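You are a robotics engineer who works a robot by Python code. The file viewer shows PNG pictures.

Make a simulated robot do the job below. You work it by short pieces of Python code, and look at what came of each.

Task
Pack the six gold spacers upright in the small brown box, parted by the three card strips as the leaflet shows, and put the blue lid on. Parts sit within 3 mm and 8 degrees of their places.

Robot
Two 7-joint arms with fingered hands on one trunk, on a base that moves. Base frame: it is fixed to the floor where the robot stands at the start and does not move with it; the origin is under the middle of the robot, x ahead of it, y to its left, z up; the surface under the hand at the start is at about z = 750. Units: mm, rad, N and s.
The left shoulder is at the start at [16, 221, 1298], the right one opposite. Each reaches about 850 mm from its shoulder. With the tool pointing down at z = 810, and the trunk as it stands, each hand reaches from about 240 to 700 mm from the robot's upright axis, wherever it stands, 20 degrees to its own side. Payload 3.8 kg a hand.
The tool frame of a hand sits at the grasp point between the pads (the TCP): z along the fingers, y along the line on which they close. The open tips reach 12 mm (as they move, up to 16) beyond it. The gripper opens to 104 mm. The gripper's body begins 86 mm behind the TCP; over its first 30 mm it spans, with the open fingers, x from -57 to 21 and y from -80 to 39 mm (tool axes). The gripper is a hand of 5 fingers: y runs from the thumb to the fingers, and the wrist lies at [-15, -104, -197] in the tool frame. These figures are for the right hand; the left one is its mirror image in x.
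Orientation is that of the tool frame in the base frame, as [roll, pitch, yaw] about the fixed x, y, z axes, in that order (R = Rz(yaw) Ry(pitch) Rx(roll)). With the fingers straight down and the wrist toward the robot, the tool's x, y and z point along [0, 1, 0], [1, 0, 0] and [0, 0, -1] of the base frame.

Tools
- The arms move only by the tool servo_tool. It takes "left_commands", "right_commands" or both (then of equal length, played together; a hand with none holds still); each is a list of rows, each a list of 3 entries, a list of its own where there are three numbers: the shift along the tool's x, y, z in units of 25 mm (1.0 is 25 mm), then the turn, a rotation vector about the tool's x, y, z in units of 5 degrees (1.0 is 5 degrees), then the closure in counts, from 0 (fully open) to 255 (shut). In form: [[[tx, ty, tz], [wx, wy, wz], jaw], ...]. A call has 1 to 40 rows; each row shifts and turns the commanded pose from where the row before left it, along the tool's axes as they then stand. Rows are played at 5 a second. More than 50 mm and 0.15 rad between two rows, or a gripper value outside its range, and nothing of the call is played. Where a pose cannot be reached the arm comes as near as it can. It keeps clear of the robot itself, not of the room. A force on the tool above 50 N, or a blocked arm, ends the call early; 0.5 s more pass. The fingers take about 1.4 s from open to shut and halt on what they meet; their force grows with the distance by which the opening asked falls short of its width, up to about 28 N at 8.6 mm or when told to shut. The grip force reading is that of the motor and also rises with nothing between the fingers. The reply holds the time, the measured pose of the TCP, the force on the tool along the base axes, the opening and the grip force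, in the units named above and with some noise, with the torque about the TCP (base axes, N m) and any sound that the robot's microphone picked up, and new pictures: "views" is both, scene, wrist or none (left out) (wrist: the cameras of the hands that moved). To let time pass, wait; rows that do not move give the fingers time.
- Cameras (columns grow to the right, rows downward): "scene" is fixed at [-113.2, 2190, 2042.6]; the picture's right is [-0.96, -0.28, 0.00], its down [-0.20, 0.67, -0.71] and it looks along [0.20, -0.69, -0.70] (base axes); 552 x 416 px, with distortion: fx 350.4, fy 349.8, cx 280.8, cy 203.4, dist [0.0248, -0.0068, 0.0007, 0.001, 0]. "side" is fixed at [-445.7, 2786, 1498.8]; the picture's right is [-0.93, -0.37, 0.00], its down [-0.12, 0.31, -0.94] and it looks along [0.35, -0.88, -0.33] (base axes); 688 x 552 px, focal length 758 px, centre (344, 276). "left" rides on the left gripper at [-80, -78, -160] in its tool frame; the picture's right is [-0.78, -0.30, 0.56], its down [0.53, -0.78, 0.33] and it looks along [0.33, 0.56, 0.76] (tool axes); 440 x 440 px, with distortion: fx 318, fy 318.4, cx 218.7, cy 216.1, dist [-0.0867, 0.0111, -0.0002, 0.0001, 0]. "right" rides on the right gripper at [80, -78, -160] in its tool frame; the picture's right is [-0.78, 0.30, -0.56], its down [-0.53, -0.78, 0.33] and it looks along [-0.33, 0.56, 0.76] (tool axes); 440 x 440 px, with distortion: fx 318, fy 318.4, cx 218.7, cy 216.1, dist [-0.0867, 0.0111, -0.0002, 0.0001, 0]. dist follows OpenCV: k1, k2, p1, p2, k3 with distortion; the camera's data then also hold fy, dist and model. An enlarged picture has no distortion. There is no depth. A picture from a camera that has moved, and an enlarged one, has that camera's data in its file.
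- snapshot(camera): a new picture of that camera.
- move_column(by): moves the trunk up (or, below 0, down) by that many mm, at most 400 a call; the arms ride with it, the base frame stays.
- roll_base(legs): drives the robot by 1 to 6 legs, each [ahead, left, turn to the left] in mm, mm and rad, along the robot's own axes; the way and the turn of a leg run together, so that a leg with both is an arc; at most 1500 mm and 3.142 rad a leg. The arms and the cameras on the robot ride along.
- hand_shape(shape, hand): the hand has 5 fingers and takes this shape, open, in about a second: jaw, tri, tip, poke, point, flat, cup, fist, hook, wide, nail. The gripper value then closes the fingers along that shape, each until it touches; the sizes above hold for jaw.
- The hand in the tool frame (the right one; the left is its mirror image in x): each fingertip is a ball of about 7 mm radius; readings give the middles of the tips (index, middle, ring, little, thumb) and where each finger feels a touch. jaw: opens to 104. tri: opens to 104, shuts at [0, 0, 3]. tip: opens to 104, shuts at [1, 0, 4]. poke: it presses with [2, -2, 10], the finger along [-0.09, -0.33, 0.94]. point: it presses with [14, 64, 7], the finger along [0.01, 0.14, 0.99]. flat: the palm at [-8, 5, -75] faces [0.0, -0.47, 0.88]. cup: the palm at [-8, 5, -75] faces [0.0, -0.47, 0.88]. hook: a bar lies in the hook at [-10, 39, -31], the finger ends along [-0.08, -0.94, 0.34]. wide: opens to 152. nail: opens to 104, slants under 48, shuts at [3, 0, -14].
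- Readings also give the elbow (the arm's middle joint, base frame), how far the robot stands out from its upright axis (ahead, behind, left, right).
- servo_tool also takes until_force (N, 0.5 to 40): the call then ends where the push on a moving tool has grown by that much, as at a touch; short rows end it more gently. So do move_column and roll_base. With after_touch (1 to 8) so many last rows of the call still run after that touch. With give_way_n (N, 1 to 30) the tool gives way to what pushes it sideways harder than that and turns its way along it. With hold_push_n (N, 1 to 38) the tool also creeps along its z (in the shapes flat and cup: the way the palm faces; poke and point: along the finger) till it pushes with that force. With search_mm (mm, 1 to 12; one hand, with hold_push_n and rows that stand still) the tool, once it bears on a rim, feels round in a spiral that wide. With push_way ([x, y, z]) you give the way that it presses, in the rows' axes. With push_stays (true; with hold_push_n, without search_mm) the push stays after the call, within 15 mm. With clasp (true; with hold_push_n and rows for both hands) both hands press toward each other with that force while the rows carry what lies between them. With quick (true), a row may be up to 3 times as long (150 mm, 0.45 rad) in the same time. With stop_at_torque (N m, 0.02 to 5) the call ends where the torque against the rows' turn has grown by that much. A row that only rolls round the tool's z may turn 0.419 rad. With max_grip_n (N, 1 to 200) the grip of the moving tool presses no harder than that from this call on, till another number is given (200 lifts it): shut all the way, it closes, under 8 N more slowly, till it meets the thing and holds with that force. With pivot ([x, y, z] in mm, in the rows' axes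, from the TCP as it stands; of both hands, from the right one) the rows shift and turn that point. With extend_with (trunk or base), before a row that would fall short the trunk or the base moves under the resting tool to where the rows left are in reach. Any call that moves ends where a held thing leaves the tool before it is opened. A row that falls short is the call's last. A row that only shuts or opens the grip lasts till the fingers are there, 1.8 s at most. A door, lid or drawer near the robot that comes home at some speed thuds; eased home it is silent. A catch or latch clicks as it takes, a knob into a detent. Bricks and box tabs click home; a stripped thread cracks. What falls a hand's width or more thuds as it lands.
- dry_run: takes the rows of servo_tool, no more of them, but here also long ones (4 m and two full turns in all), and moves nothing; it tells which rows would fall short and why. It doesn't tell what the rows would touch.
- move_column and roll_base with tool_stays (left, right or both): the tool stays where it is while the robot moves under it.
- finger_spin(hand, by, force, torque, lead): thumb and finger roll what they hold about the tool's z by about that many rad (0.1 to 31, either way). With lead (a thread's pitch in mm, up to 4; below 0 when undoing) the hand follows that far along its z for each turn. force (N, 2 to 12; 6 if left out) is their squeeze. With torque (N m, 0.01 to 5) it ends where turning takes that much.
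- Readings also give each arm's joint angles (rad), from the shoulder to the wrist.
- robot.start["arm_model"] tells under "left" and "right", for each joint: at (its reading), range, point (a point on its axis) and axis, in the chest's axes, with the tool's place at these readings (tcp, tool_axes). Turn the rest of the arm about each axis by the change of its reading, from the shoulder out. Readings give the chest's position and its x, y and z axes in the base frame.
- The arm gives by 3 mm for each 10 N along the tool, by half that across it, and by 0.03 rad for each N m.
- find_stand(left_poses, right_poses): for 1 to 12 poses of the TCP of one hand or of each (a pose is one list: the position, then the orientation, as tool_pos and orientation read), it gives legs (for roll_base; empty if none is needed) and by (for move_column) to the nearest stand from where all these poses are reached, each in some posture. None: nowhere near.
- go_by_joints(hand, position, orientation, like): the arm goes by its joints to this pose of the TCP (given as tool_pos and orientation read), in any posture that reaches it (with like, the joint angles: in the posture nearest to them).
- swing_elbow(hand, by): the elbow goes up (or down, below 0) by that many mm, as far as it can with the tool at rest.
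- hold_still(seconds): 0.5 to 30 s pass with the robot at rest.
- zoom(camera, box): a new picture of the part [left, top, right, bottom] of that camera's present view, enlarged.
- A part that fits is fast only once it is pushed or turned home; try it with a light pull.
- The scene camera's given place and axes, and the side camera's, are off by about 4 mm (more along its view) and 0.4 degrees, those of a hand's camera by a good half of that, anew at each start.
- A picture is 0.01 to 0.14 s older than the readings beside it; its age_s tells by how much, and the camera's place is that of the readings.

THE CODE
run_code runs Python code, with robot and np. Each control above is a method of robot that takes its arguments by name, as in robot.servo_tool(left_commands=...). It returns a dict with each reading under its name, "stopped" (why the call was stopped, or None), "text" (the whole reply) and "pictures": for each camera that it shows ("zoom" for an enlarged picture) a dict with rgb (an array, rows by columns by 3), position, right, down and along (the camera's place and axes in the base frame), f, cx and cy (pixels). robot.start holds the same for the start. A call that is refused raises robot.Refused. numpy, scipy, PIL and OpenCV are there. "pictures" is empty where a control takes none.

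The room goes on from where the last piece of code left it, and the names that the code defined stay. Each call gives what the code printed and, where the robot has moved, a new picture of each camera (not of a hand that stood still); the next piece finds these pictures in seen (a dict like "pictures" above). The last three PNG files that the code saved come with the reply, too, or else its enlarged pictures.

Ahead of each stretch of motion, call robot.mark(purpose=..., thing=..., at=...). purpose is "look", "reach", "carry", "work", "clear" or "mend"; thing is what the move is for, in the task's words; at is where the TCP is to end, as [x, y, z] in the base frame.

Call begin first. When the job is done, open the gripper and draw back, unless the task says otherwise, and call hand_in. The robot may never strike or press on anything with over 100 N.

Request:
begin()

```text
The code runs in /workdir/runs/start0.
t: 0.0
left_tool_pos: [490.2, 56.8, 1071.0]
left_orientation: [3.14, 0.0, 1.571]
left_ft_force: [0.2, -0.3, -0.5]
left_ft_torque: [0.03, -0.01, -0.03]
left_gripper_width: 103.8
left_grip_force: 0.1
left_shape: jaw
left_fingertips: [[-6.1, 58.0, 3.4], [10.5, 58.7, 3.6], [28.4, 60.2, 0.2], [43.1, 57.4, -18.9], [0.1, -58.1, 1.8]]
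left_joint angles: [0.592, 0.147, -0.546, 1.944, 0.087, -1.803, 0.578]
left_elbow: [195.7, 248.4, 1067.3]
right_tool_pos: [427.7, -436.8, 1082.3]
right_orientation: [3.141, 0.0, 1.57]
right_ft_force: [-0.6, 0.0, 0.0]
right_ft_torque: [0.01, 0.01, -0.01]
right_gripper_width: 103.5
right_grip_force: 0.1
right_shape: jaw
right_fingertips: [[6.0, 58.1, 3.0], [-10.5, 60.3, 4.0], [-28.6, 58.5, 0.1], [-43.1, 57.0, -19.1], [-0.6, -59.3, 1.5]]
right_joint angles: [0.098, 0.702, 0.456, 2.007, 0.813, -1.621, -0.031]
right_elbow: [58.7, -421.0, 1084.3]
trunk travel left (down, up): [-369.0, 88.0]
robot x, y, heading: [0.2, 0.1, 0.001]
stands out: [566.0, 330.0, 313.0, 499.0]
chest position: [-23.0, 0.1, 1297.7]
chest axes: [[0.9998, 0.0, -0.0218], [0.0, 1.0, 0.0001], [0.0218, -0.0001, 0.9998]]
at 0 s; pictures: scene, right, left, side
```

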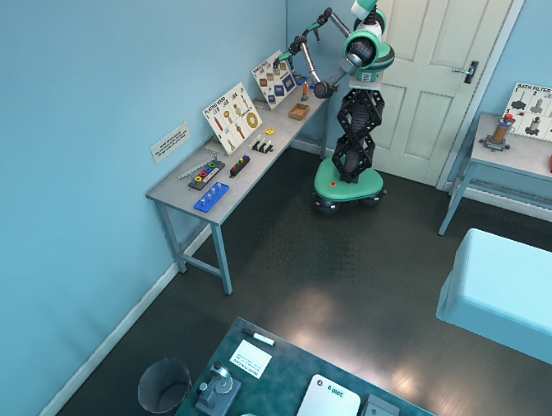

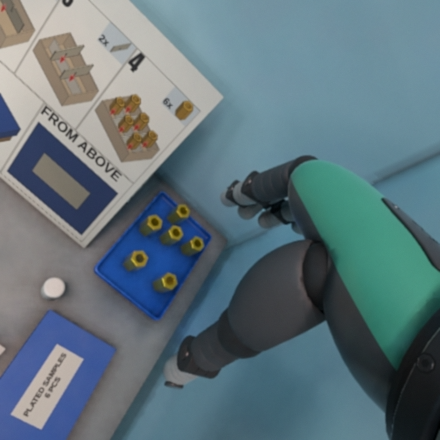

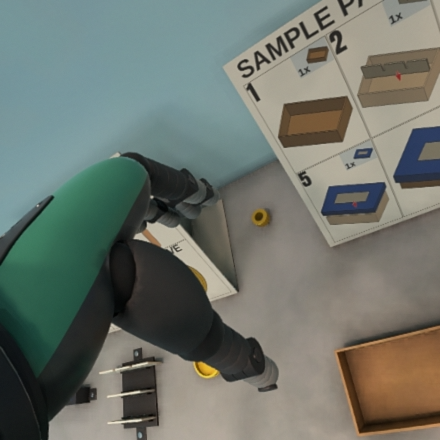

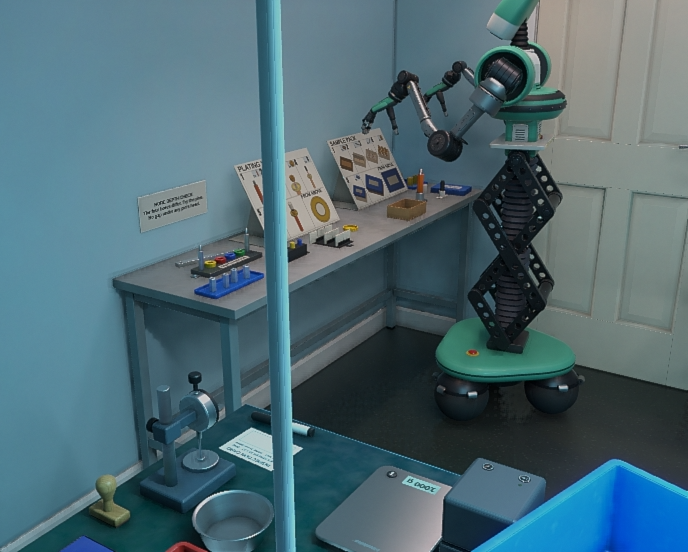

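```python
from PIL import Image
import json
print(robot.start.keys())
for k,p in robot.start['pictures'].items():
    print(k,{a:(b if a!='rgb' else b.shape) for a,b in p.items()})
print(robot.start['arm_model'])
def save(p,name):
    Image.fromarray(p['rgb']).save(name)
z=robot.zoom(camera='side',box=[300,110,490,260]); save(z['pictures']['zoom'],'a.png')
print({a:(b if a!='rgb' else b.shape) for a,b in z['pictures']['zoom'].items()})
z=robot.zoom(camera='scene',box=[230,40,340,170]); save(z['pictures']['zoom'],'b.png')
z=robot.zoom(camera='left',box=[220,0,440,250]); save(z['pictures']['zoom'],'c.png')
```

```text
dict_keys(['stopped', 'text', 't', 'left_tool_pos', 'left_orientation', 'left_ft_force', 'left_ft_torque', 'left_gripper_width', 'left_grip_force', 'left_shape', 'left_fingertips', 'left_joint angles', 'left_elbow', 'right_tool_pos', 'right_orientation', 'right_ft_force', 'right_ft_torque', 'right_gripper_width', 'right_grip_force', 'right_shape', 'right_fingertips', 'right_joint angles', 'right_elbow', 'trunk travel left (down, up)', 'robot x, y, heading', 'stands out', 'chest position', 'chest axes', 'pictures', 'arm_model'])
scene {'position': array([-113.2, 2190. , 2042.6]), 'right': array([-0.9602, -0.2794,  0.    ]), 'down': array([-0.1958,  0.6727, -0.7136]), 'along': array([ 0.1994, -0.6851, -0.7006]), 'f': 350.4, 'cx': 280.8, 'cy': 203.4, 'fy': 349.8, 'dist': array([ 0.0248, -0.0068,  0.0007,  0.001 ,  0.    ]), 'model': 'radial', 'age_s': 0.052, 'rgb': (416, 552, 3)}
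right {'position': array([ 350.4, -356.9, 1242.8]), 'right': array([ 0.2966, -0.7759,  0.5567]), 'down': array([-0.7763, -0.5355, -0.3327]), 'along': array([ 0.5563, -0.3334, -0.7612]), 'f': 318.0, 'cx': 218.7, 'cy': 216.1, 'fy': 318.4, 'dist': array([-0.0867,  0.0111, -0.0002,  0.0001,  0.    ]), 'model': 'radial', 'age_s': 0.046, 'rgb': (440, 440, 3)}
left {'position': array([ 413. ,  -23.5, 1230.6]), 'right': array([-0.2969, -0.7751, -0.5577]), 'down': array([-0.7762,  0.5361, -0.3319]), 'along': array([ 0.5563,  0.3344, -0.7608]), 'f': 318.0, 'cx': 218.7, 'cy': 216.1, 'fy': 318.4, 'dist': array([-0.0867,  0.0111, -0.0002,  0.0001,  0.    ]), 'model': 'radial', 'age_s': 0.052, 'rgb': (440, 440, 3)}
side {'position': array([-445.7, 2786. , 1498.8]), 'right': array([-0.9296, -0.3687,  0.    ]), 'down': array([-0.1225,  0.3088, -0.9432]), 'along': array([ 0.3478, -0.8768, -0.3322]), 'f': 758.3, 'cx': 344.0, 'cy': 276.0, 'age_s': 0.072, 'rgb': (552, 688, 3)}
{'left': {'at': [0.59097, 0.14573, -0.54629, 1.94499, 0.08657, -1.80275, 0.57788], 'range': [[-1.15192, 2.96706], [-0.40143, 2.56563], [-2.56563, 2.56563], [0.03491, 2.51327], [-2.86234, 2.86234], [-2.00713, 2.00713], [-3.00197, 3.00197]], 'point': [[39.8, 152.2, 0.2], [39.8, 221.2, 0.2], [88.1, 233.9, -71.7], [223.0, 248.4, -227.4], [298.6, 191.1, -173.7], [409.7, 72.6, -20.8], [443.7, 72.6, -64.0]], 'axis': [[0.0, -1.0, 0.0001], [0.8303, 0.0, 0.5573], [-0.5513, -0.1452, 0.8215], [-0.3622, -0.8454, -0.3925], [-0.498, 0.5315, -0.6852], [-0.4289, -0.8377, -0.338], [-0.619, 0.0001, 0.7854]], 'slides': [False, False, False, False, False, False, False], 'tcp': [518.4, 57.5, -215.8], 'tool_axes': [[0.0, 1.0, -0.0001], [0.9998, 0.0001, 0.0217], [0.0217, -0.0001, -0.9998]]}, 'right': {'at': [0.09861, 0.70145, 0.45623, 2.0073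, 0.81315, -1.62159, -0.03211], 'range': [[-1.15192, 2.96706], [-0.40143, 2.56563], [-2.56563, 2.56563], [0.03491, 2.51327], [-2.86234, 2.86234], [-2.00713, 2.00713], [-3.00197, 3.00197]], 'point': [[39.8, -152.0, 0.3], [39.8, -221.0, 0.3], [46.4, -277.5, -66.3], [87.4, -419.4, -210.7], [179.2, -444.3, -157.4], [347.0, -451.5, -10.7], [381.0, -451.5, -53.8]], 'axis': [[0.0, -1.0, 0.0001], [-0.9951, 0.0, -0.0985], [0.0753, -0.6454, -0.7601], [-0.4955, -0.6857, 0.5332], [0.7524, -0.0322, 0.6579], [-0.0253, -0.9995, -0.0199], [0.6191, 0.0, -0.7853]], 'slides': [False, False, False, False, False, False, False], 'tcp': [455.7, -436.5, -205.6], 'tool_axes': [[0.0, 1.0, 0.0], [0.9998, 0.0, 0.0218], [0.0218, 0.0, -0.9998]]}}
{'position': array([-445.7, 2786. , 1498.8]), 'right': array([-0.9296, -0.3687,  0.    ]), 'down': array([-0.1225,  0.3088, -0.9432]), 'along': array([ 0.3478, -0.8768, -0.3322]), 'f': 2745.9, 'cx': 159.3, 'cy': 605.5, 'age_s': 0.072, 'rgb': (552, 688, 3)}
at 0 s; pictures: a.png, b.png, c.png
```

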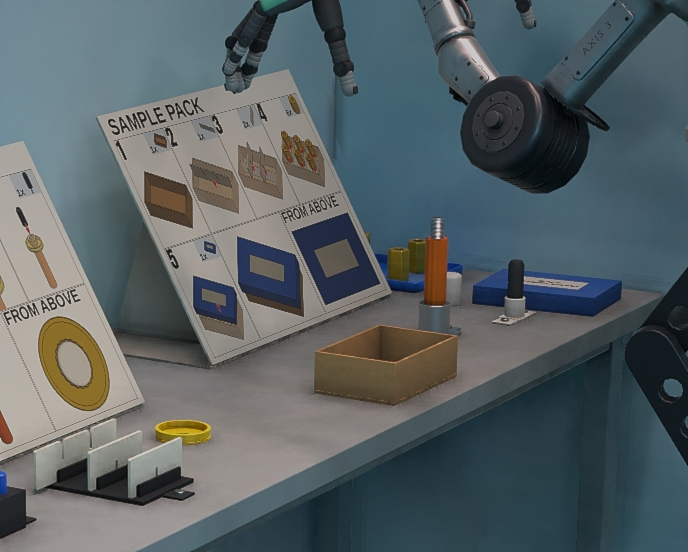

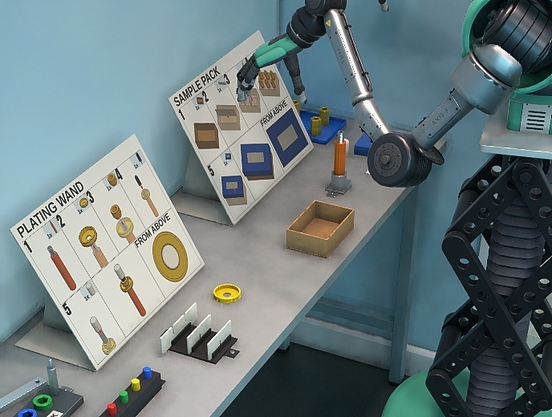

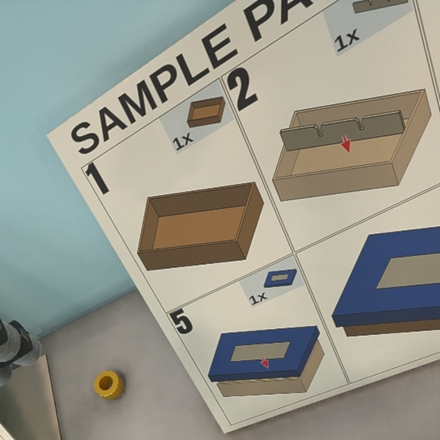

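```python
z=robot.zoom(camera='right',box=[0,0,210,210]); save(z['pictures']['zoom'],'a.png')
z=robot.zoom(camera='left',box=[340,30,440,130]); save(z['pictures']['zoom'],'b.png')
z=robot.zoom(camera='left',box=[60,310,190,440]); save(z['pictures']['zoom'],'c.png')
```

```text
at 0 s; pictures: a.png, b.png, c.png
```

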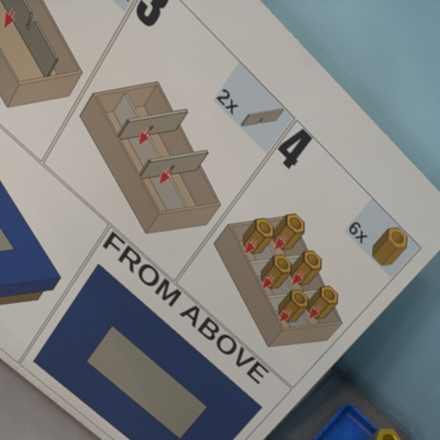

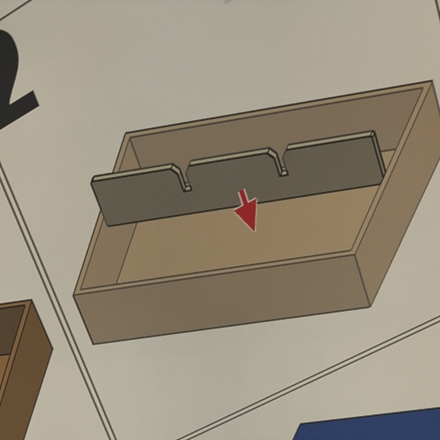

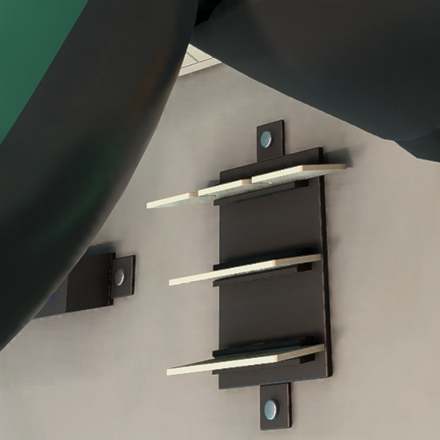

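```python
z=robot.zoom(camera='side',box=[320,120,420,210]); save(z['pictures']['zoom'],'a.png')
z=robot.zoom(camera='side',box=[300,210,370,265]); save(z['pictures']['zoom'],'b.png')
z=robot.zoom(camera='right',box=[80,180,230,330]); save(z['pictures']['zoom'],'c.png')
```

```text
at 0 s; pictures: a.png, b.png, c.png
```

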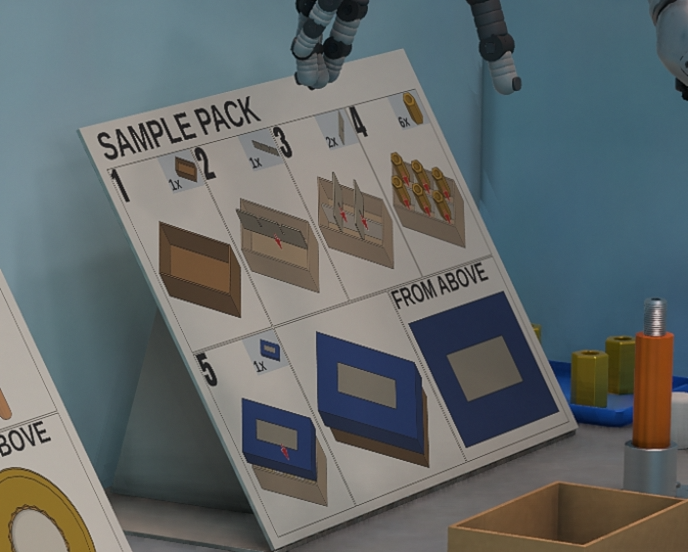

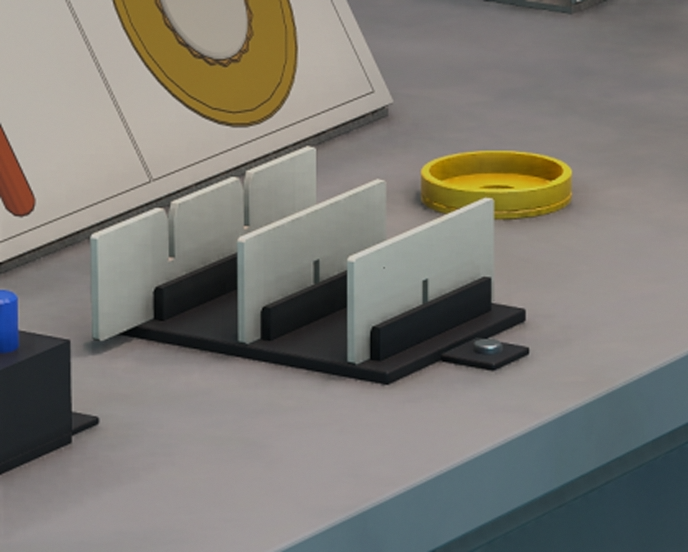

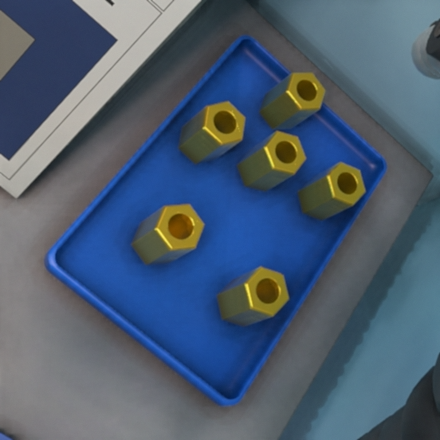

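```python
import cv2
from scipy.spatial.transform import Rotation as Rot
from scipy.optimize import least_squares
np.set_printoptions(precision=2,suppress=True,linewidth=150)
def ray(p,u,v):
    fy=p.get('fy',p['f'])
    if 'dist' in p and p['dist'] is not None:
        K=np.array([[p['f'],0,p['cx']],[0,fy,p['cy']],[0,0,1]])
        x,y=cv2.undistortPointsIter(np.array([[[u,v]]],float),K,np.array(p['dist'],float),None,None,(cv2.TERM_CRITERIA_COUNT|cv2.TERM_CRITERIA_EPS,50,1e-9))[0,0]
    else:
        x,y=(u-p['cx'])/p['f'],(v-p['cy'])/fy
    d=p['right']*x+p['down']*y+p['along']
    return np.array(p['position'],float),d/np.linalg.norm(d)
def onz(p,u,v,z):
    o,d=ray(p,u,v); return o+d*(z-o[2])/d[2]
def proj(p,X):
    X=np.atleast_2d(np.array(X,float))-p['position']
    c=np.stack([X@p['right'],X@p['down'],X@p['along']],1)
    x=c[:,0]/c[:,2];y=c[:,1]/c[:,2]
    if 'dist' in p and p['dist'] is not None:
        k1,k2,p1,p2,k3=p['dist'];r2=x*x+y*y;g=1+k1*r2+k2*r2**2+k3*r2**3
        x,y=x*g+2*p1*x*y+p2*(r2+2*x*x),y*g+p1*(r2+2*y*y)+2*p2*x*y
    return np.stack([x*p['f']+p['cx'],y*p.get('fy',p['f'])+p['cy']],1)
def tri(obs):
    A=np.zeros((3,3));b=np.zeros(3);R=[]
    for p,u,v in obs:
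        o,d=ray(p,u,v);M=np.eye(3)-np.outer(d,d);A+=M;b+=M@o;R.append((o,M))
    X=np.linalg.solve(A,b)
    return X,[round(float(np.linalg.norm(M@(X-o))),2) for o,M in R]
Z={}
def zoom(name,cam,box,scale=1,show=True):
    p=robot.zoom(camera=cam,box=box)['pictures']['zoom'];Z[name]=p
    if show:
        im=Image.fromarray(p['rgb'])
        if scale!=1: im=im.resize((int(im.width*scale),int(im.height*scale)),Image.LANCZOS)
        im.save(name+'.png')
    return p
zoom('boxL','left',[320,310,440,440],2)
zoom('boxS','side',[375,185,440,230])
zoom('boxC','scene',[280,95,320,125])
for n in ['boxL','boxS','boxC']: print({a:b for a,b in Z[n].items() if a!='rgb'})
```

```text
{'position': array([ 413. ,  -23.5, 1230.6]), 'right': array([-0.3 , -0.78, -0.56]), 'down': array([-0.78,  0.54, -0.33]), 'along': array([ 0.56,  0.33, -0.76]), 'f': 936.1, 'cx': -283.8, 'cy': -280.9, 'age_s': 0.052}
{'position': array([-445.7, 2786. , 1498.8]), 'right': array([-0.93, -0.37,  0.  ]), 'down': array([-0.12,  0.31, -0.94]), 'along': array([ 0.35, -0.88, -0.33]), 'f': 8026.4, 'cx': -328.1, 'cy': 1001.0, 'age_s': 0.072}
{'position': array([-113.2, 2190. , 2042.6]), 'right': array([-0.96, -0.28,  0.  ]), 'down': array([-0.2 ,  0.67, -0.71]), 'along': array([ 0.2 , -0.69, -0.7 ]), 'f': 4846.0, 'cx': 11.2, 'cy': 1500.7, 'age_s': 0.052}
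at 0 s; pictures: boxL.png, boxS.png, boxC.png
```

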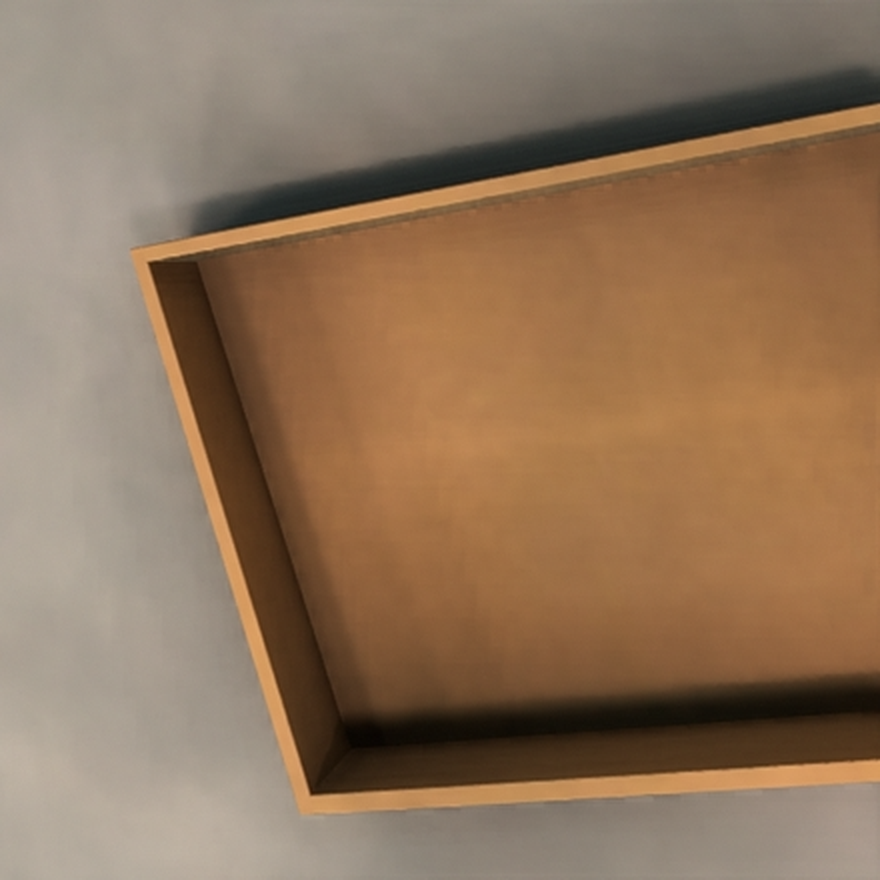

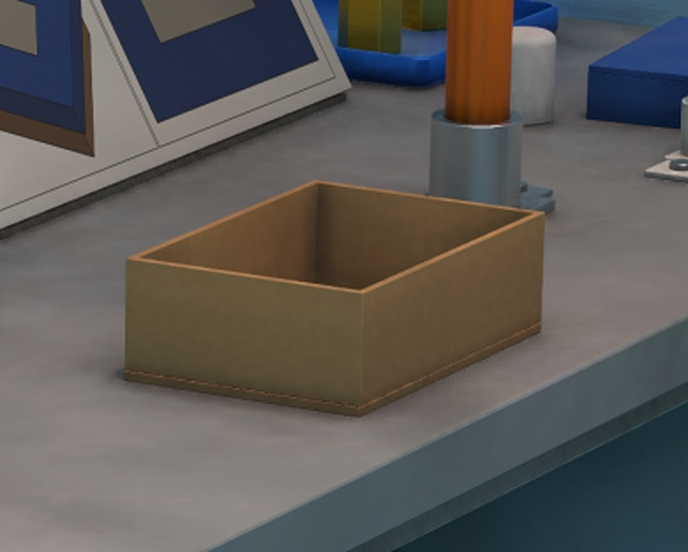

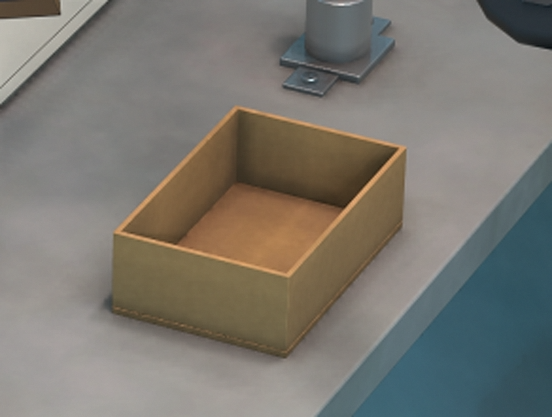

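```python
L=Z['boxL'];S=Z['boxS'];C=Z['boxC']
def h(u,s=2): return (u+0.5)/s-0.5
print('A far-left',tri([(L,h(131),h(249)),(S,127,258),(C,113,233)]))
print('B near-left',tri([(L,h(303),h(813)),(S,363,293),(C,289,277)]))
print('C near-right',tri([(S,545,212),(C,406,148)]))
print('D far-right',tri([(S,316,181),(C,237,107)]))
print('bottom B',tri([(S,360,415),(C,286,358)]))
print('bottom A',tri([(S,125,379),(C,111,312)]))
print('bottom C',tri([(S,541,332),(C,402,228)]))
for z in (790,795): print(onz(L,h(131),h(249),z),onz(L,h(303),h(813),z),onz(L,h(879),h(104),z),onz(L,h(879),h(779),z))
zoom('stL','left',[90,340,180,440],2)
zoom('stS','side',[305,215,365,255])
zoom('stC','scene',[245,130,280,160])
```

```text
A far-left (array([450.64,  83.84, 789.04]), [6.39, 5.21, 5.45])
B near-left (array([355.05, 102.29, 789.16]), [5.69, 4.81, 6.04])
C near-right (array([331.85, -67.71, 777.91]), [1.86, 1.86])
D far-right (array([427.34, -86.34, 777.11]), [1.9, 1.9])
bottom B (array([358.63,  76.61, 732.98]), [1.94, 1.94])
bottom A (array([455.87,  55.93, 731.59]), [1.4, 1.4])
bottom C (array([331.45, -67.54, 731.65]), [2.04, 2.04])
[456.43  86.38 790.  ] [360.19 104.71 790.  ] [430.21 -48.33 790.  ] [342.49  13.34 790.  ]
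[455.94  85.13 795.  ] [360.79 103.26 795.  ] [430.01 -48.04 795.  ] [343.29  12.92 795.  ]
at 0 s; pictures: stL.png, stS.png, stC.png
```

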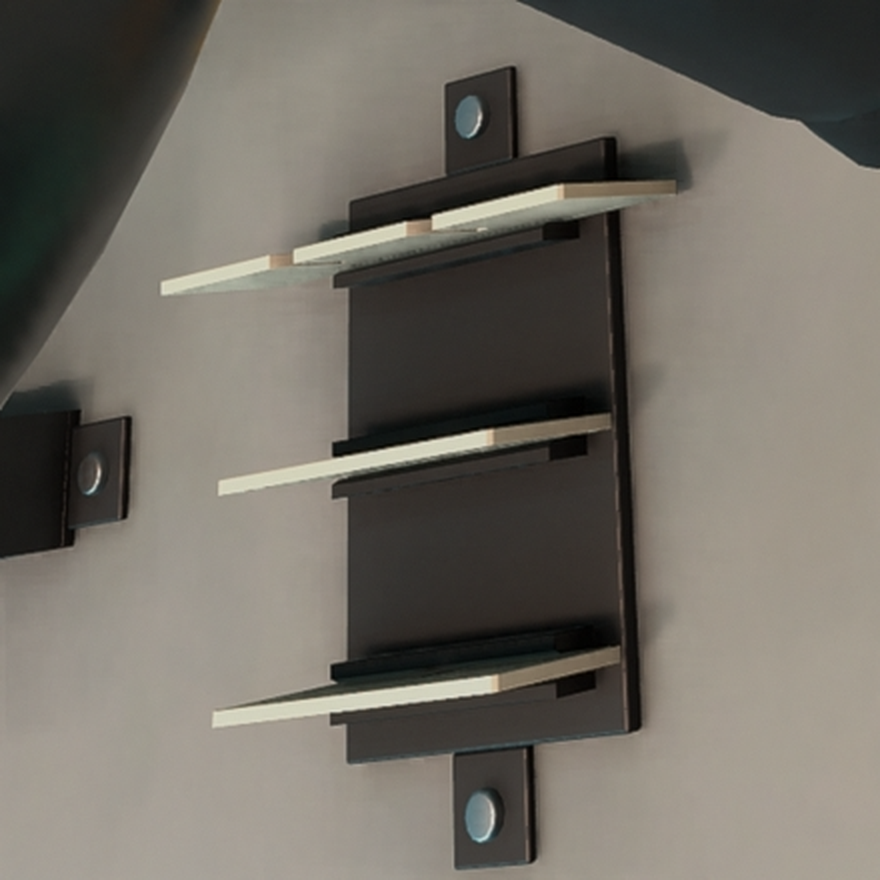

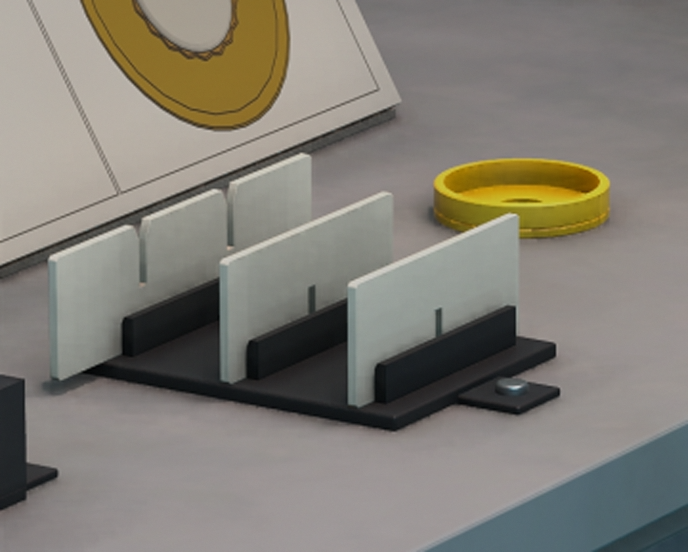

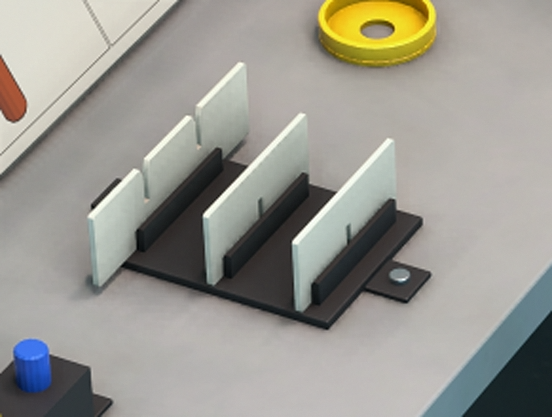

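```python
L=Z['stL'];S=Z['stS'];C=Z['stC']
pts={'long_topL':[(L,h(161),h(288)),(S,52,257),(C,91,215)],
'long_topR':[(L,h(564),h(190)),(S,308,154),(C,244,63)],
'long_botR':[(L,h(677),h(187))],
's1_topL':[(L,h(218),h(488)),(S,224,260),(C,205,215)],
's1_topR':[(L,h(492),h(437)),(S,389,192),(C,305,114)],
's2_topL':[(L,h(213),h(719)),(S,352,285),(C,295,242)],
's2_topR':[(L,h(497),h(683)),(S,516,213),(C,391,139)]}
for k,o in pts.items():
    if len(o)>1: print(k,tri(o),onz(*o[0],790))
for a,b in [((564,190),(677,187)),((492,437),(610,421)),((497,683),(620,654))]:
    B=onz(L,h(b[0]),h(b[1]),754)
    o,d=ray(L,h(a[0]),h(a[1]))
    s=((B-o)[:2]@d[:2])/(d[:2]@d[:2]); print(B,o+s*d)
zoom('spR','right',[110,190,220,300],2)
zoom('lidR','right',[0,290,150,440],2)
zoom('rS','side',[400,160,480,210])
```

```text
long_topL (array([575.95, 532.78, 788.01]), [7.99, 6.44, 4.55]) [583.24 537.9  790.  ]
long_topR (array([549.92, 398.78, 787.1 ]), [8.0, 6.08, 4.74]) [556.93 401.78 790.  ]
s1_topL (array([527.1 , 518.87, 788.09]), [7.72, 6.15, 4.33]) [534.   523.36 790.  ]
s1_topR (array([509.88, 431.06, 787.39]), [7.78, 5.85, 4.89]) [516.71 434.1  790.  ]
s2_topL (array([482.64, 527.59, 787.75]), [7.7, 6.22, 4.83]) [489.32 531.48 790.  ]
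s2_topR (array([465.66, 439.76, 787.54]), [7.44, 5.84, 4.59]) [472.17 442.55 790.  ]
[556.64 401.64 754.  ] [556.86 401.56 790.23]
[516.73 434.1  754.  ] [516.71 434.1  789.99]
[472.17 442.39 754.  ] [472.15 442.39 790.15]
at 0 s; pictures: spR.png, lidR.png, rS.png
```

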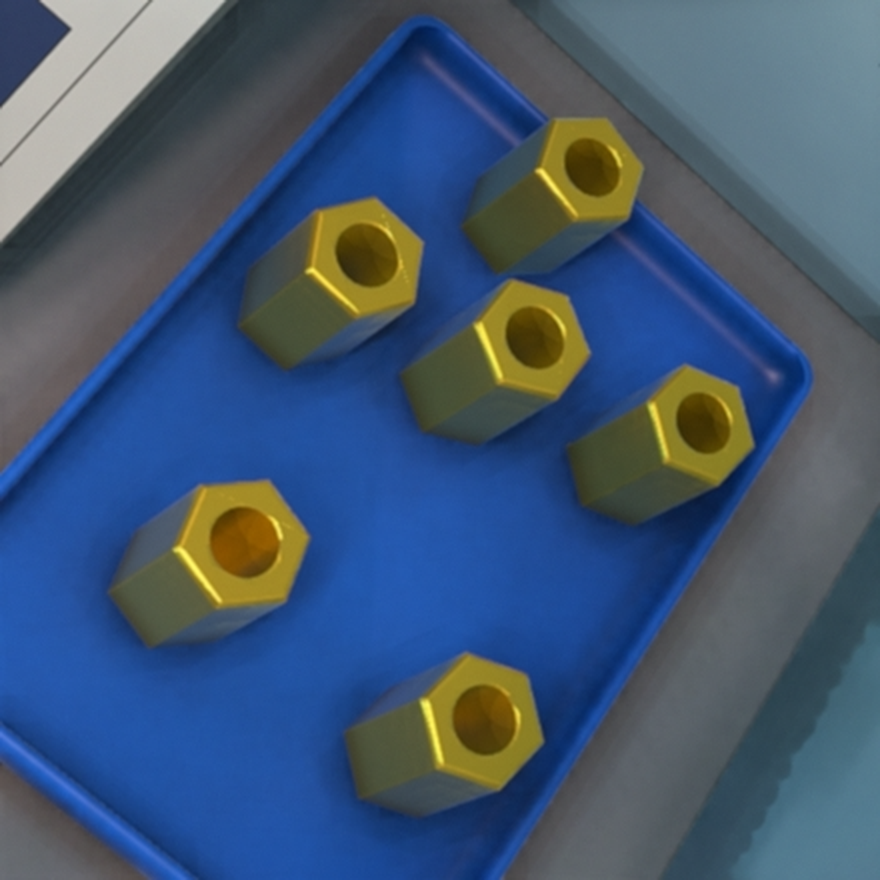

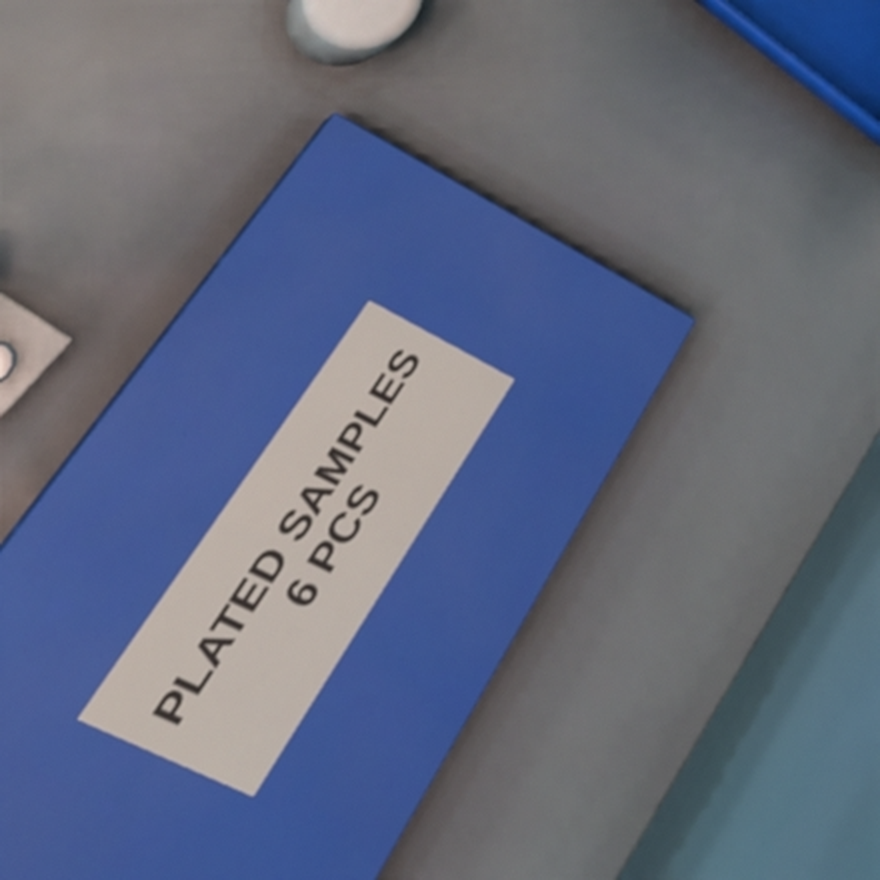

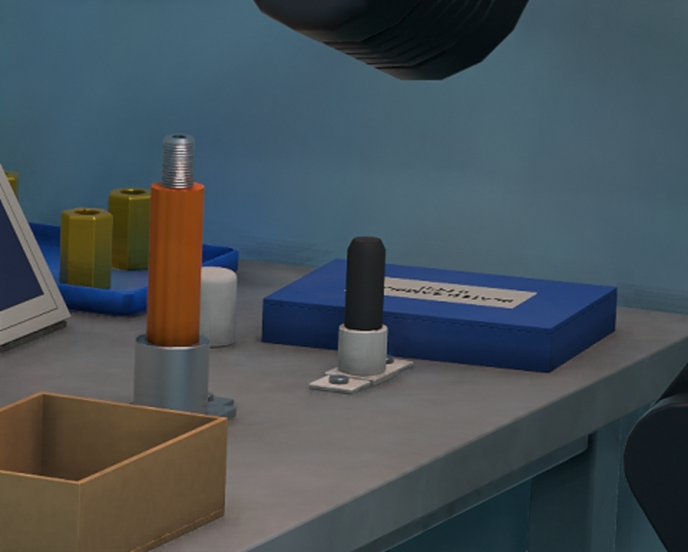

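```python
P=Z['spR']
def vert(P,top,bot,zb,s=2):
    B=onz(P,h(bot[0],s),h(bot[1],s),zb);o,d=ray(P,h(top[0],s),h(top[1],s))
    k=((B-o)[:2]@d[:2])/(d[:2]@d[:2]);return B,o+k*d
print(vert(P,(180,549),(109,592),752));print(vert(P,(219,604),(150,648),752));print(vert(P,(442,777),(358,797),752))
holes=[(592,167),(367,255),(535,338),(704,423),(245,542),(484,719)]
for q in holes: print(onz(P,h(q[0]),h(q[1]),792))
V=np.array([onz(P,h(u),h(v),792) for u,v in [(178,549),(203,485),(271,479),(310,537),(286,601),(219,606)]])
print(V, np.linalg.norm(V[:3]-V[3:],axis=1))
P=Z['lidR'];S=Z['rS']
print('lid',onz(P,h(337),h(113),772),onz(P,h(695),h(319),772))
print(tri([(P,h(337),h(113)),(S,263,298)]),tri([(P,h(695),h(319)),(S,336,259)]))
print('lid side',[onz(S,u,v,755) for u,v in [(263,298),(336,259),(617,288),(551,328)]])
print('lid vert',vert(S,(551,328),(550,372),733,1))
print('box vert',vert(Z['boxS'],(363,293),(360,415),733,1))
print('orange',vert(S,(178,136),(171,405),737,1),'black',vert(S,(366,239),(362,372),735,1),'white',vert(S,(218,270),(215,340),733,1))
print('white',onz(robot.start['pictures']['right'],54,287,785))
R0=robot.start['pictures']['right'];L0=robot.start['pictures']['left']
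print('leaflet bottom right',onz(R0,85,247,750),'bottom left',onz(L0,331,247,750))
print('leaflet top right',tri([(R0,223,97),(Z['boxS'],*(proj(Z['boxS'],onz(robot.start['pictures']['side'],380.5,128.3,900))[0]))]))
print('leaflet top left',tri([(L0,224,65),(robot.start['pictures']['side'],327,141)]))
print('wand leaflet bottom right',onz(L0,238,291,750))
print('yellow ring',onz(L0,207,366,758),'knob',onz(L0,261,216,765))
```

```text
(array([ 523.99, -446.66,  752.  ]), array([ 523.69, -447.24,  791.87]))
(array([ 518.02, -459.19,  752.  ]), array([ 518.3 , -458.73,  791.29]))
(array([ 511.57, -511.67,  752.  ]), array([ 510.04, -513.23,  790.89]))
[ 646.16 -488.33  792.  ]
[ 597.7  -452.97  792.  ]
[ 602.25 -492.88  792.  ]
[ 606.81 -535.72  792.  ]
[ 531.18 -457.59  792.  ]
[ 523.94 -516.05  792.  ]
[[ 523.45 -446.88  792.  ]
 [ 536.9  -445.38  792.  ]
 [ 544.9  -456.5   792.  ]
 [ 538.61 -468.49  792.  ]
 [ 525.   -469.84  792.  ]
 [ 517.7  -458.74  792.  ]] [26.4 27.2 27.3]
lid [ 414.41 -385.23  772.  ] [ 404.94 -489.55  772.  ]
(array([ 410.5 , -387.15,  760.81]), [5.54, 5.54]) (array([ 400.88, -494.36,  759.47]), [5.65, 5.65])
lid side [array([ 411.09, -410.61,  755.  ]), array([ 400.19, -514.39,  755.  ]), array([ 247.31, -500.58,  755.  ]), array([ 258.04, -398.18,  755.  ])]
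lid vert (array([ 256.81, -395.74,  733.  ]), array([ 257.47, -395.6 ,  755.6 ]))
box vert (array([359.97,  78.74, 733.  ]), array([360.18,  78.8 , 778.45]))
orange (array([ 410.28, -241.87,  737.  ]), array([ 411.28, -241.59,  870.5 ])) black (array([ 342.86, -352.57,  735.  ]), array([ 343.74, -352.35,  802.88])) white (array([ 433.27, -401.8 ,  733.  ]), array([ 433.04, -401.86,  769.62]))
white [ 439.33 -374.1   785.  ]
leaflet bottom right [ 518.91 -382.96  750.  ] bottom left [594.06  29.81 750.  ]
leaflet top right (array([ 653.94, -408.69, 1008.86]), [8.83, 8.83])
leaflet top left (array([ 737.29,   -2.21, 1008.72]), [7.2, 7.2])
wand leaflet bottom right [608.16 204.27 750.  ]
yellow ring [515.29 302.86 758.  ] knob [701.28 105.29 765.  ]
at 0 s; pictures: none, as the robot has not moved
```

```python
def pose(x,y,z,a): return [x,y,z,np.pi,0,np.radians(a)+np.pi/2]
Lp=[pose(570,470,785,-11),pose(570,470,860,-11),pose(394,12,782,-11),pose(394,12,880,-11),pose(420,35,782,-101),pose(412,-13,782,-101),pose(412,-13,880,-101),pose(485,510,785,-11)]
Rp=[pose(646,-488,790,0),pose(646,-488,860,0),pose(607,-536,790,0),pose(524,-516,790,0),pose(380,65,790,34),pose(425,55,790,34),pose(363,-30,790,34),pose(363,-30,880,34),pose(333,-430,765,79),pose(394,12,795,-11)]
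for kw in [dict(left_poses=Lp),dict(right_poses=Rp),dict(left_poses=Lp,right_poses=Rp)]:
    r=robot.find_stand(**kw);print(r['text'])
zoom('lf4','right',[90,80,175,175],2)
zoom('lf3','right',[25,25,115,115],2)
zoom('s_sl','side',[312,220,357,250])
```

```text
legs: []
by: -200.0
legs: [[75.0, -75.0, 0.0]]
by: -100.0
legs: None
by: None
at 0 s; pictures: scene, side, lf4.png, lf3.png, s_sl.png
```

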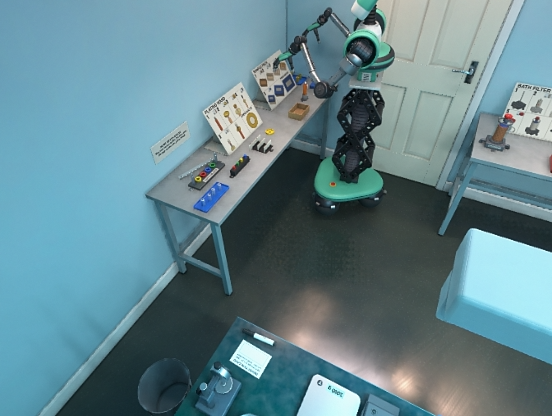

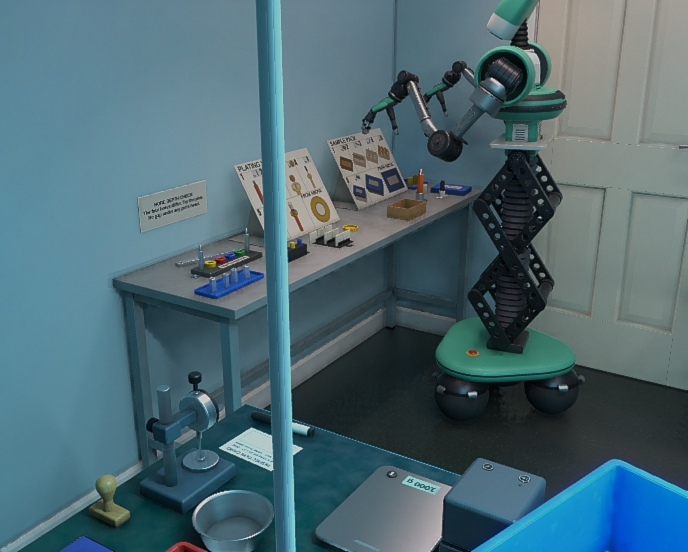

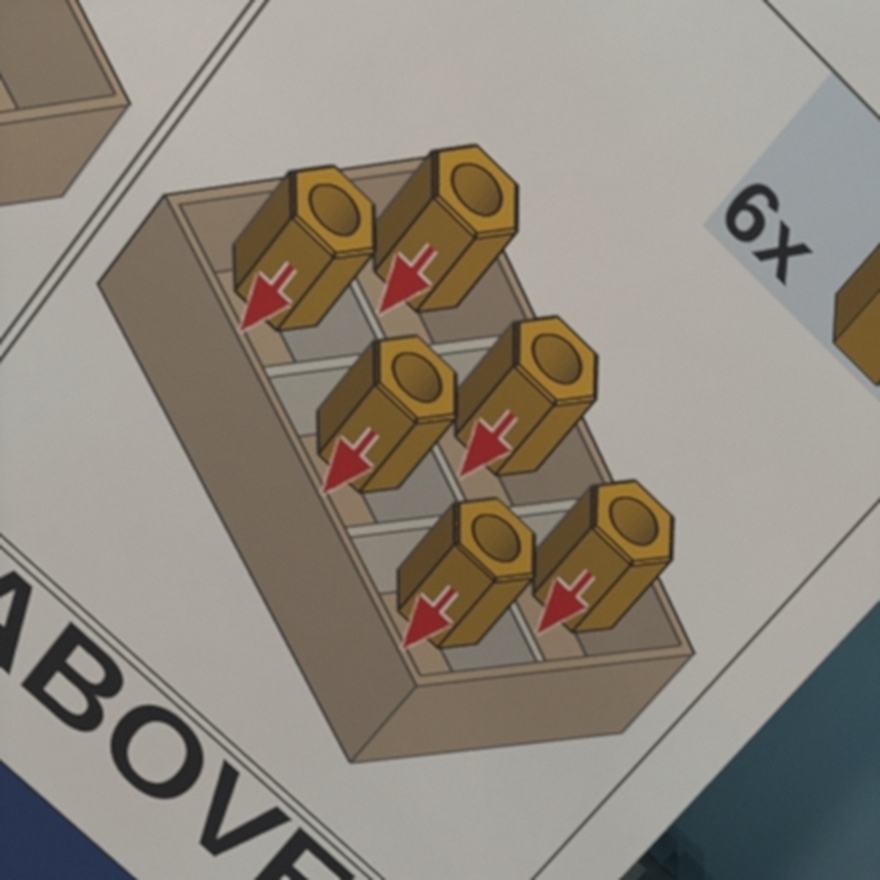

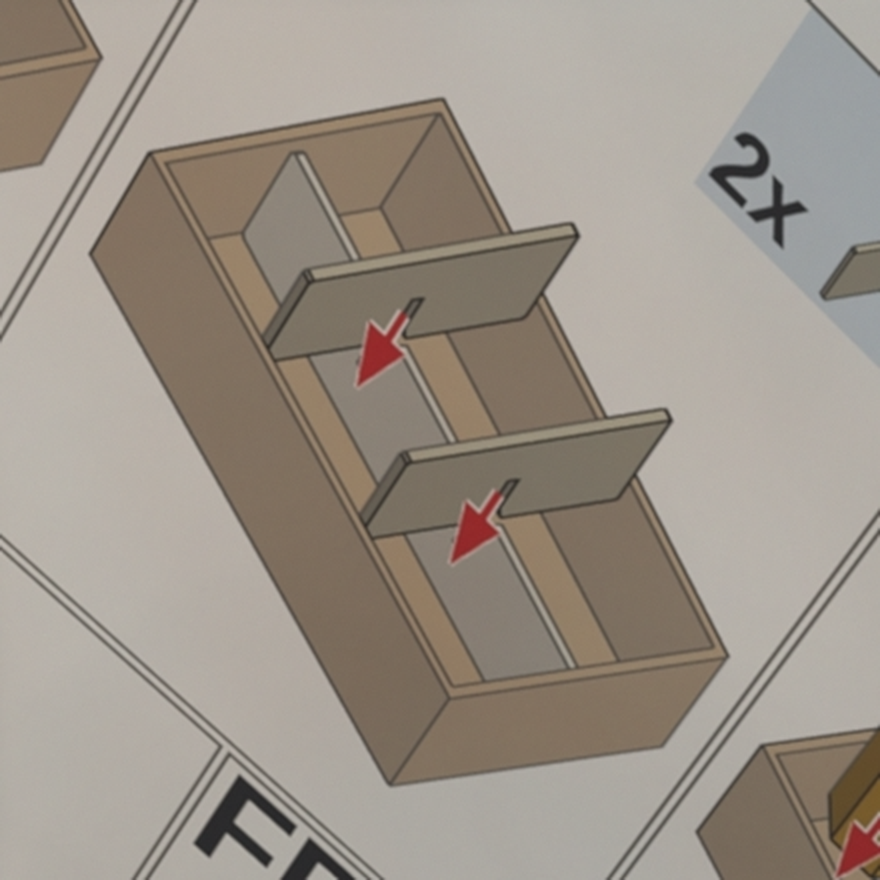

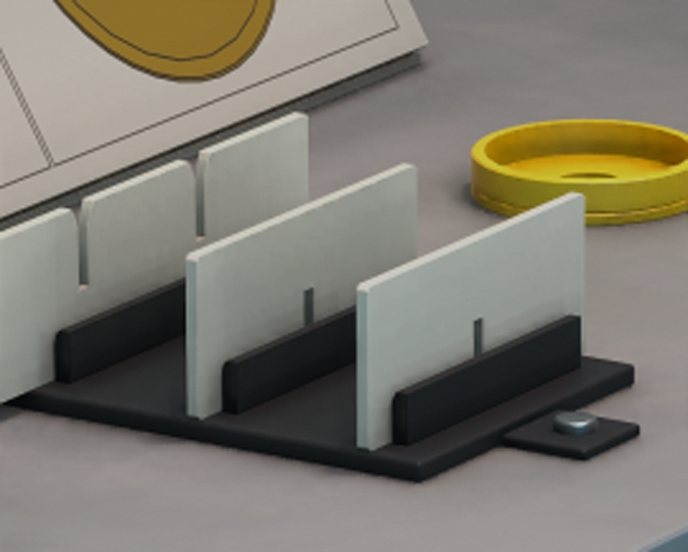

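```python
from scipy.spatial.transform import Slerp
from scipy.interpolate import PchipInterpolator
def Raz(a): return Rot.from_euler('xyz',[np.pi,0,np.radians(a)+np.pi/2])
def read(n=1,cam='scene'):
    return [robot.snapshot(camera=cam) for _ in range(n)]
r=robot.snapshot(camera='left');print(r['text']);print(r.keys())
def cur(hand,n=4):
    rs=read(n,hand)
    p=np.mean([r[hand+'_tool_pos'] for r in rs],0)
    R=Rot.from_euler('xyz',[r[hand+'_orientation'] for r in rs]).mean()
    return p,R
def rows_from(poses,jaws):
    rows=[]
    for (p0,R0),(p1,R1),j in zip(poses[:-1],poses[1:],jaws):
        t=R0.inv().apply(p1-p0)/25; w=np.degrees((R0.inv()*R1).as_rotvec())/5
        rows.append([[float(x) for x in t],[float(x) for x in w],float(j)])
    return rows
def plan(start,wps,step=40,rstep=0.12,blend=25,ease=True,nmin=1):
    # start (p,R); wps list of (p,R); rounded corners, eased ends
    P=[np.array(start[0],float)]+[np.array(w[0],float) for w in wps];R=[start[1]]+[w[1] for w in wps]
    rv=[(R[0].inv()*r).as_rotvec() for r in R]
    Q=np.array([np.r_[p,v*step/rstep] for p,v in zip(P,rv)])
    pts=[Q[0]]
    for i in range(1,len(Q)-1):
        a=Q[i-1]-Q[i];b=Q[i+1]-Q[i];la=np.linalg.norm(a);lb=np.linalg.norm(b)
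        A=Q[i]+a/la*min(blend,la*0.5);B=Q[i]+b/lb*min(blend,lb*0.5)
        for t in np.linspace(0,1,9): pts.append((1-t)**2*A+2*t*(1-t)*Q[i]+t*t*B)
    pts.append(Q[-1]);pts=np.array(pts)
    d=np.diff(pts,axis=0);seg=np.maximum(np.linalg.norm(d[:,:3],axis=1),np.linalg.norm(d[:,3:],axis=1))
    s=np.r_[0,np.cumsum(seg+1e-9)];Ls=s[-1]
    n=max(nmin,int(np.ceil(Ls/step)))
    if ease:
        while True:
            w=np.array([min(1,0.35*(i+1),0.3*(n-i)) for i in range(n)])
            if w.max()/w.sum()*Ls<=step: break
            n+=1
    else: w=np.ones(n)
    ss=np.r_[0,np.cumsum(w)]/w.sum()*Ls
    out=[]
    for x in ss:
        q=np.array([np.interp(x,s,pts[:,k]) for k in range(6)])
        out.append((q[:3],R[0]*Rot.from_rotvec(q[3:]*rstep/step)))
    return out
def brief(r,hand):
    R=Rot.from_euler('xyz',r[hand+'_orientation']);M=R.as_matrix()
    print('t',r['t'],'stopped',r['stopped'],'pos',r[hand+'_tool_pos'],'az %.2f'%np.degrees(np.arctan2(M[1,1],M[0,1])),'z-axis',np.degrees(M[:2,2]).round(2),'F',r[hand+'_ft_force'],'w',r[hand+'_gripper_width'],'grip',r[hand+'_grip_force'],'elbow',r[hand+'_elbow'])
def J(w): return float(np.clip(255*(1-w/104),0,255))
ps=[robot.snapshot(camera='left') for _ in range(6)]
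print(np.array([r['left_tool_pos'] for r in ps]),np.array([r['left_orientation'] for r in ps]),np.array([r['pictures']['left']['position'] for r in ps]),[r['t'] for r in ps])
S=Z['rS'];print('table edge',onz(S,251,551,733),onz(S,687,341,733),onz(Z['stS'],421,551,737),onz(Z['stS'],687,424,737))
```

```text
taken
dict_keys(['stopped', 'text', 'taken', 'pictures'])
Traceback (most recent call last):
  File "code9", line 50, in <module>
    print(np.array([r['left_tool_pos'] for r in ps]),np.array([r['left_orientation'] for r in ps]),np.array([r['pictures']['left']['position'] for r in ps]),[r['t'] for r in ps])
                    ~^^^^^^^^^^^^^^^^^
KeyError: 'left_tool_pos'
at 0 s; pictures: none, as the robot has not moved
```

```python
ps=[robot.snapshot(camera='left')['pictures']['left'] for _ in range(6)]
np.set_printoptions(precision=4)
print(np.array([np.r_[p['position'],p['right'],p['along']] for p in ps]))
np.set_printoptions(precision=2)
S=Z['rS'];print('table edge',onz(S,251,551,733),onz(S,687,341,733),onz(Z['stS'],421,551,737),onz(Z['stS'],687,424,737))
print(robot.start['text'])
print([m for m in dir(robot) if not m.startswith('_')])
```

```text
[[ 413.      -23.5    1230.6      -0.2969   -0.7751   -0.5577    0.5563    0.3344   -0.7608]
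 [ 413.      -23.5    1230.6      -0.2969   -0.7751   -0.5577    0.5563    0.3344   -0.7608]
 [ 413.      -23.5    1230.6      -0.2969   -0.7751   -0.5577    0.5563    0.3344   -0.7608]
 [ 413.      -23.5    1230.6      -0.2969   -0.7751   -0.5577    0.5563    0.3344   -0.7608]
 [ 413.      -23.5    1230.6      -0.2969   -0.7751   -0.5577    0.5563    0.3344   -0.7608]
 [ 413.      -23.5    1230.6      -0.2969   -0.7751   -0.5577    0.5563    0.3344   -0.7608]]
table edge [302.7   -2.33 733.  ] [ 207.07 -489.09  733.  ] [419.73 624.27 737.  ] [391.55 483.62 737.  ]
t: 0.0
left_tool_pos: [490.2, 56.8, 1071.0]
left_orientation: [3.14, 0.0, 1.571]
left_ft_force: [0.2, -0.3, -0.5]
left_ft_torque: [0.03, -0.01, -0.03]
left_gripper_width: 103.8
left_grip_force: 0.1
left_shape: jaw
left_fingertips: [[-6.1, 58.0, 3.4], [10.5, 58.7, 3.6], [28.4, 60.2, 0.2], [43.1, 57.4, -18.9], [0.1, -58.1, 1.8]]
left_joint angles: [0.592, 0.147, -0.546, 1.944, 0.087, -1.803, 0.578]
left_elbow: [195.7, 248.4, 1067.3]
right_tool_pos: [427.7, -436.8, 1082.3]
right_orientation: [3.141, 0.0, 1.57]
right_ft_force: [-0.6, 0.0, 0.0]
right_ft_torque: [0.01, 0.01, -0.01]
right_gripper_width: 103.5
right_grip_force: 0.1
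right_shape: jaw
right_fingertips: [[6.0, 58.1, 3.0], [-10.5, 60.3, 4.0], [-28.6, 58.5, 0.1], [-43.1, 57.0, -19.1], [-0.6, -59.3, 1.5]]
right_joint angles: [0.098, 0.702, 0.456, 2.007, 0.813, -1.621, -0.031]
right_elbow: [58.7, -421.0, 1084.3]
trunk travel left (down, up): [-369.0, 88.0]
robot x, y, heading: [0.2, 0.1, 0.001]
stands out: [566.0, 330.0, 313.0, 499.0]
chest position: [-23.0, 0.1, 1297.7]
chest axes: [[0.9998, 0.0, -0.0218], [0.0, 1.0, 0.0001], [0.0218, -0.0001, 0.9998]]
['Refused', 'start']
at 0 s; pictures: none, as the robot has not moved
```

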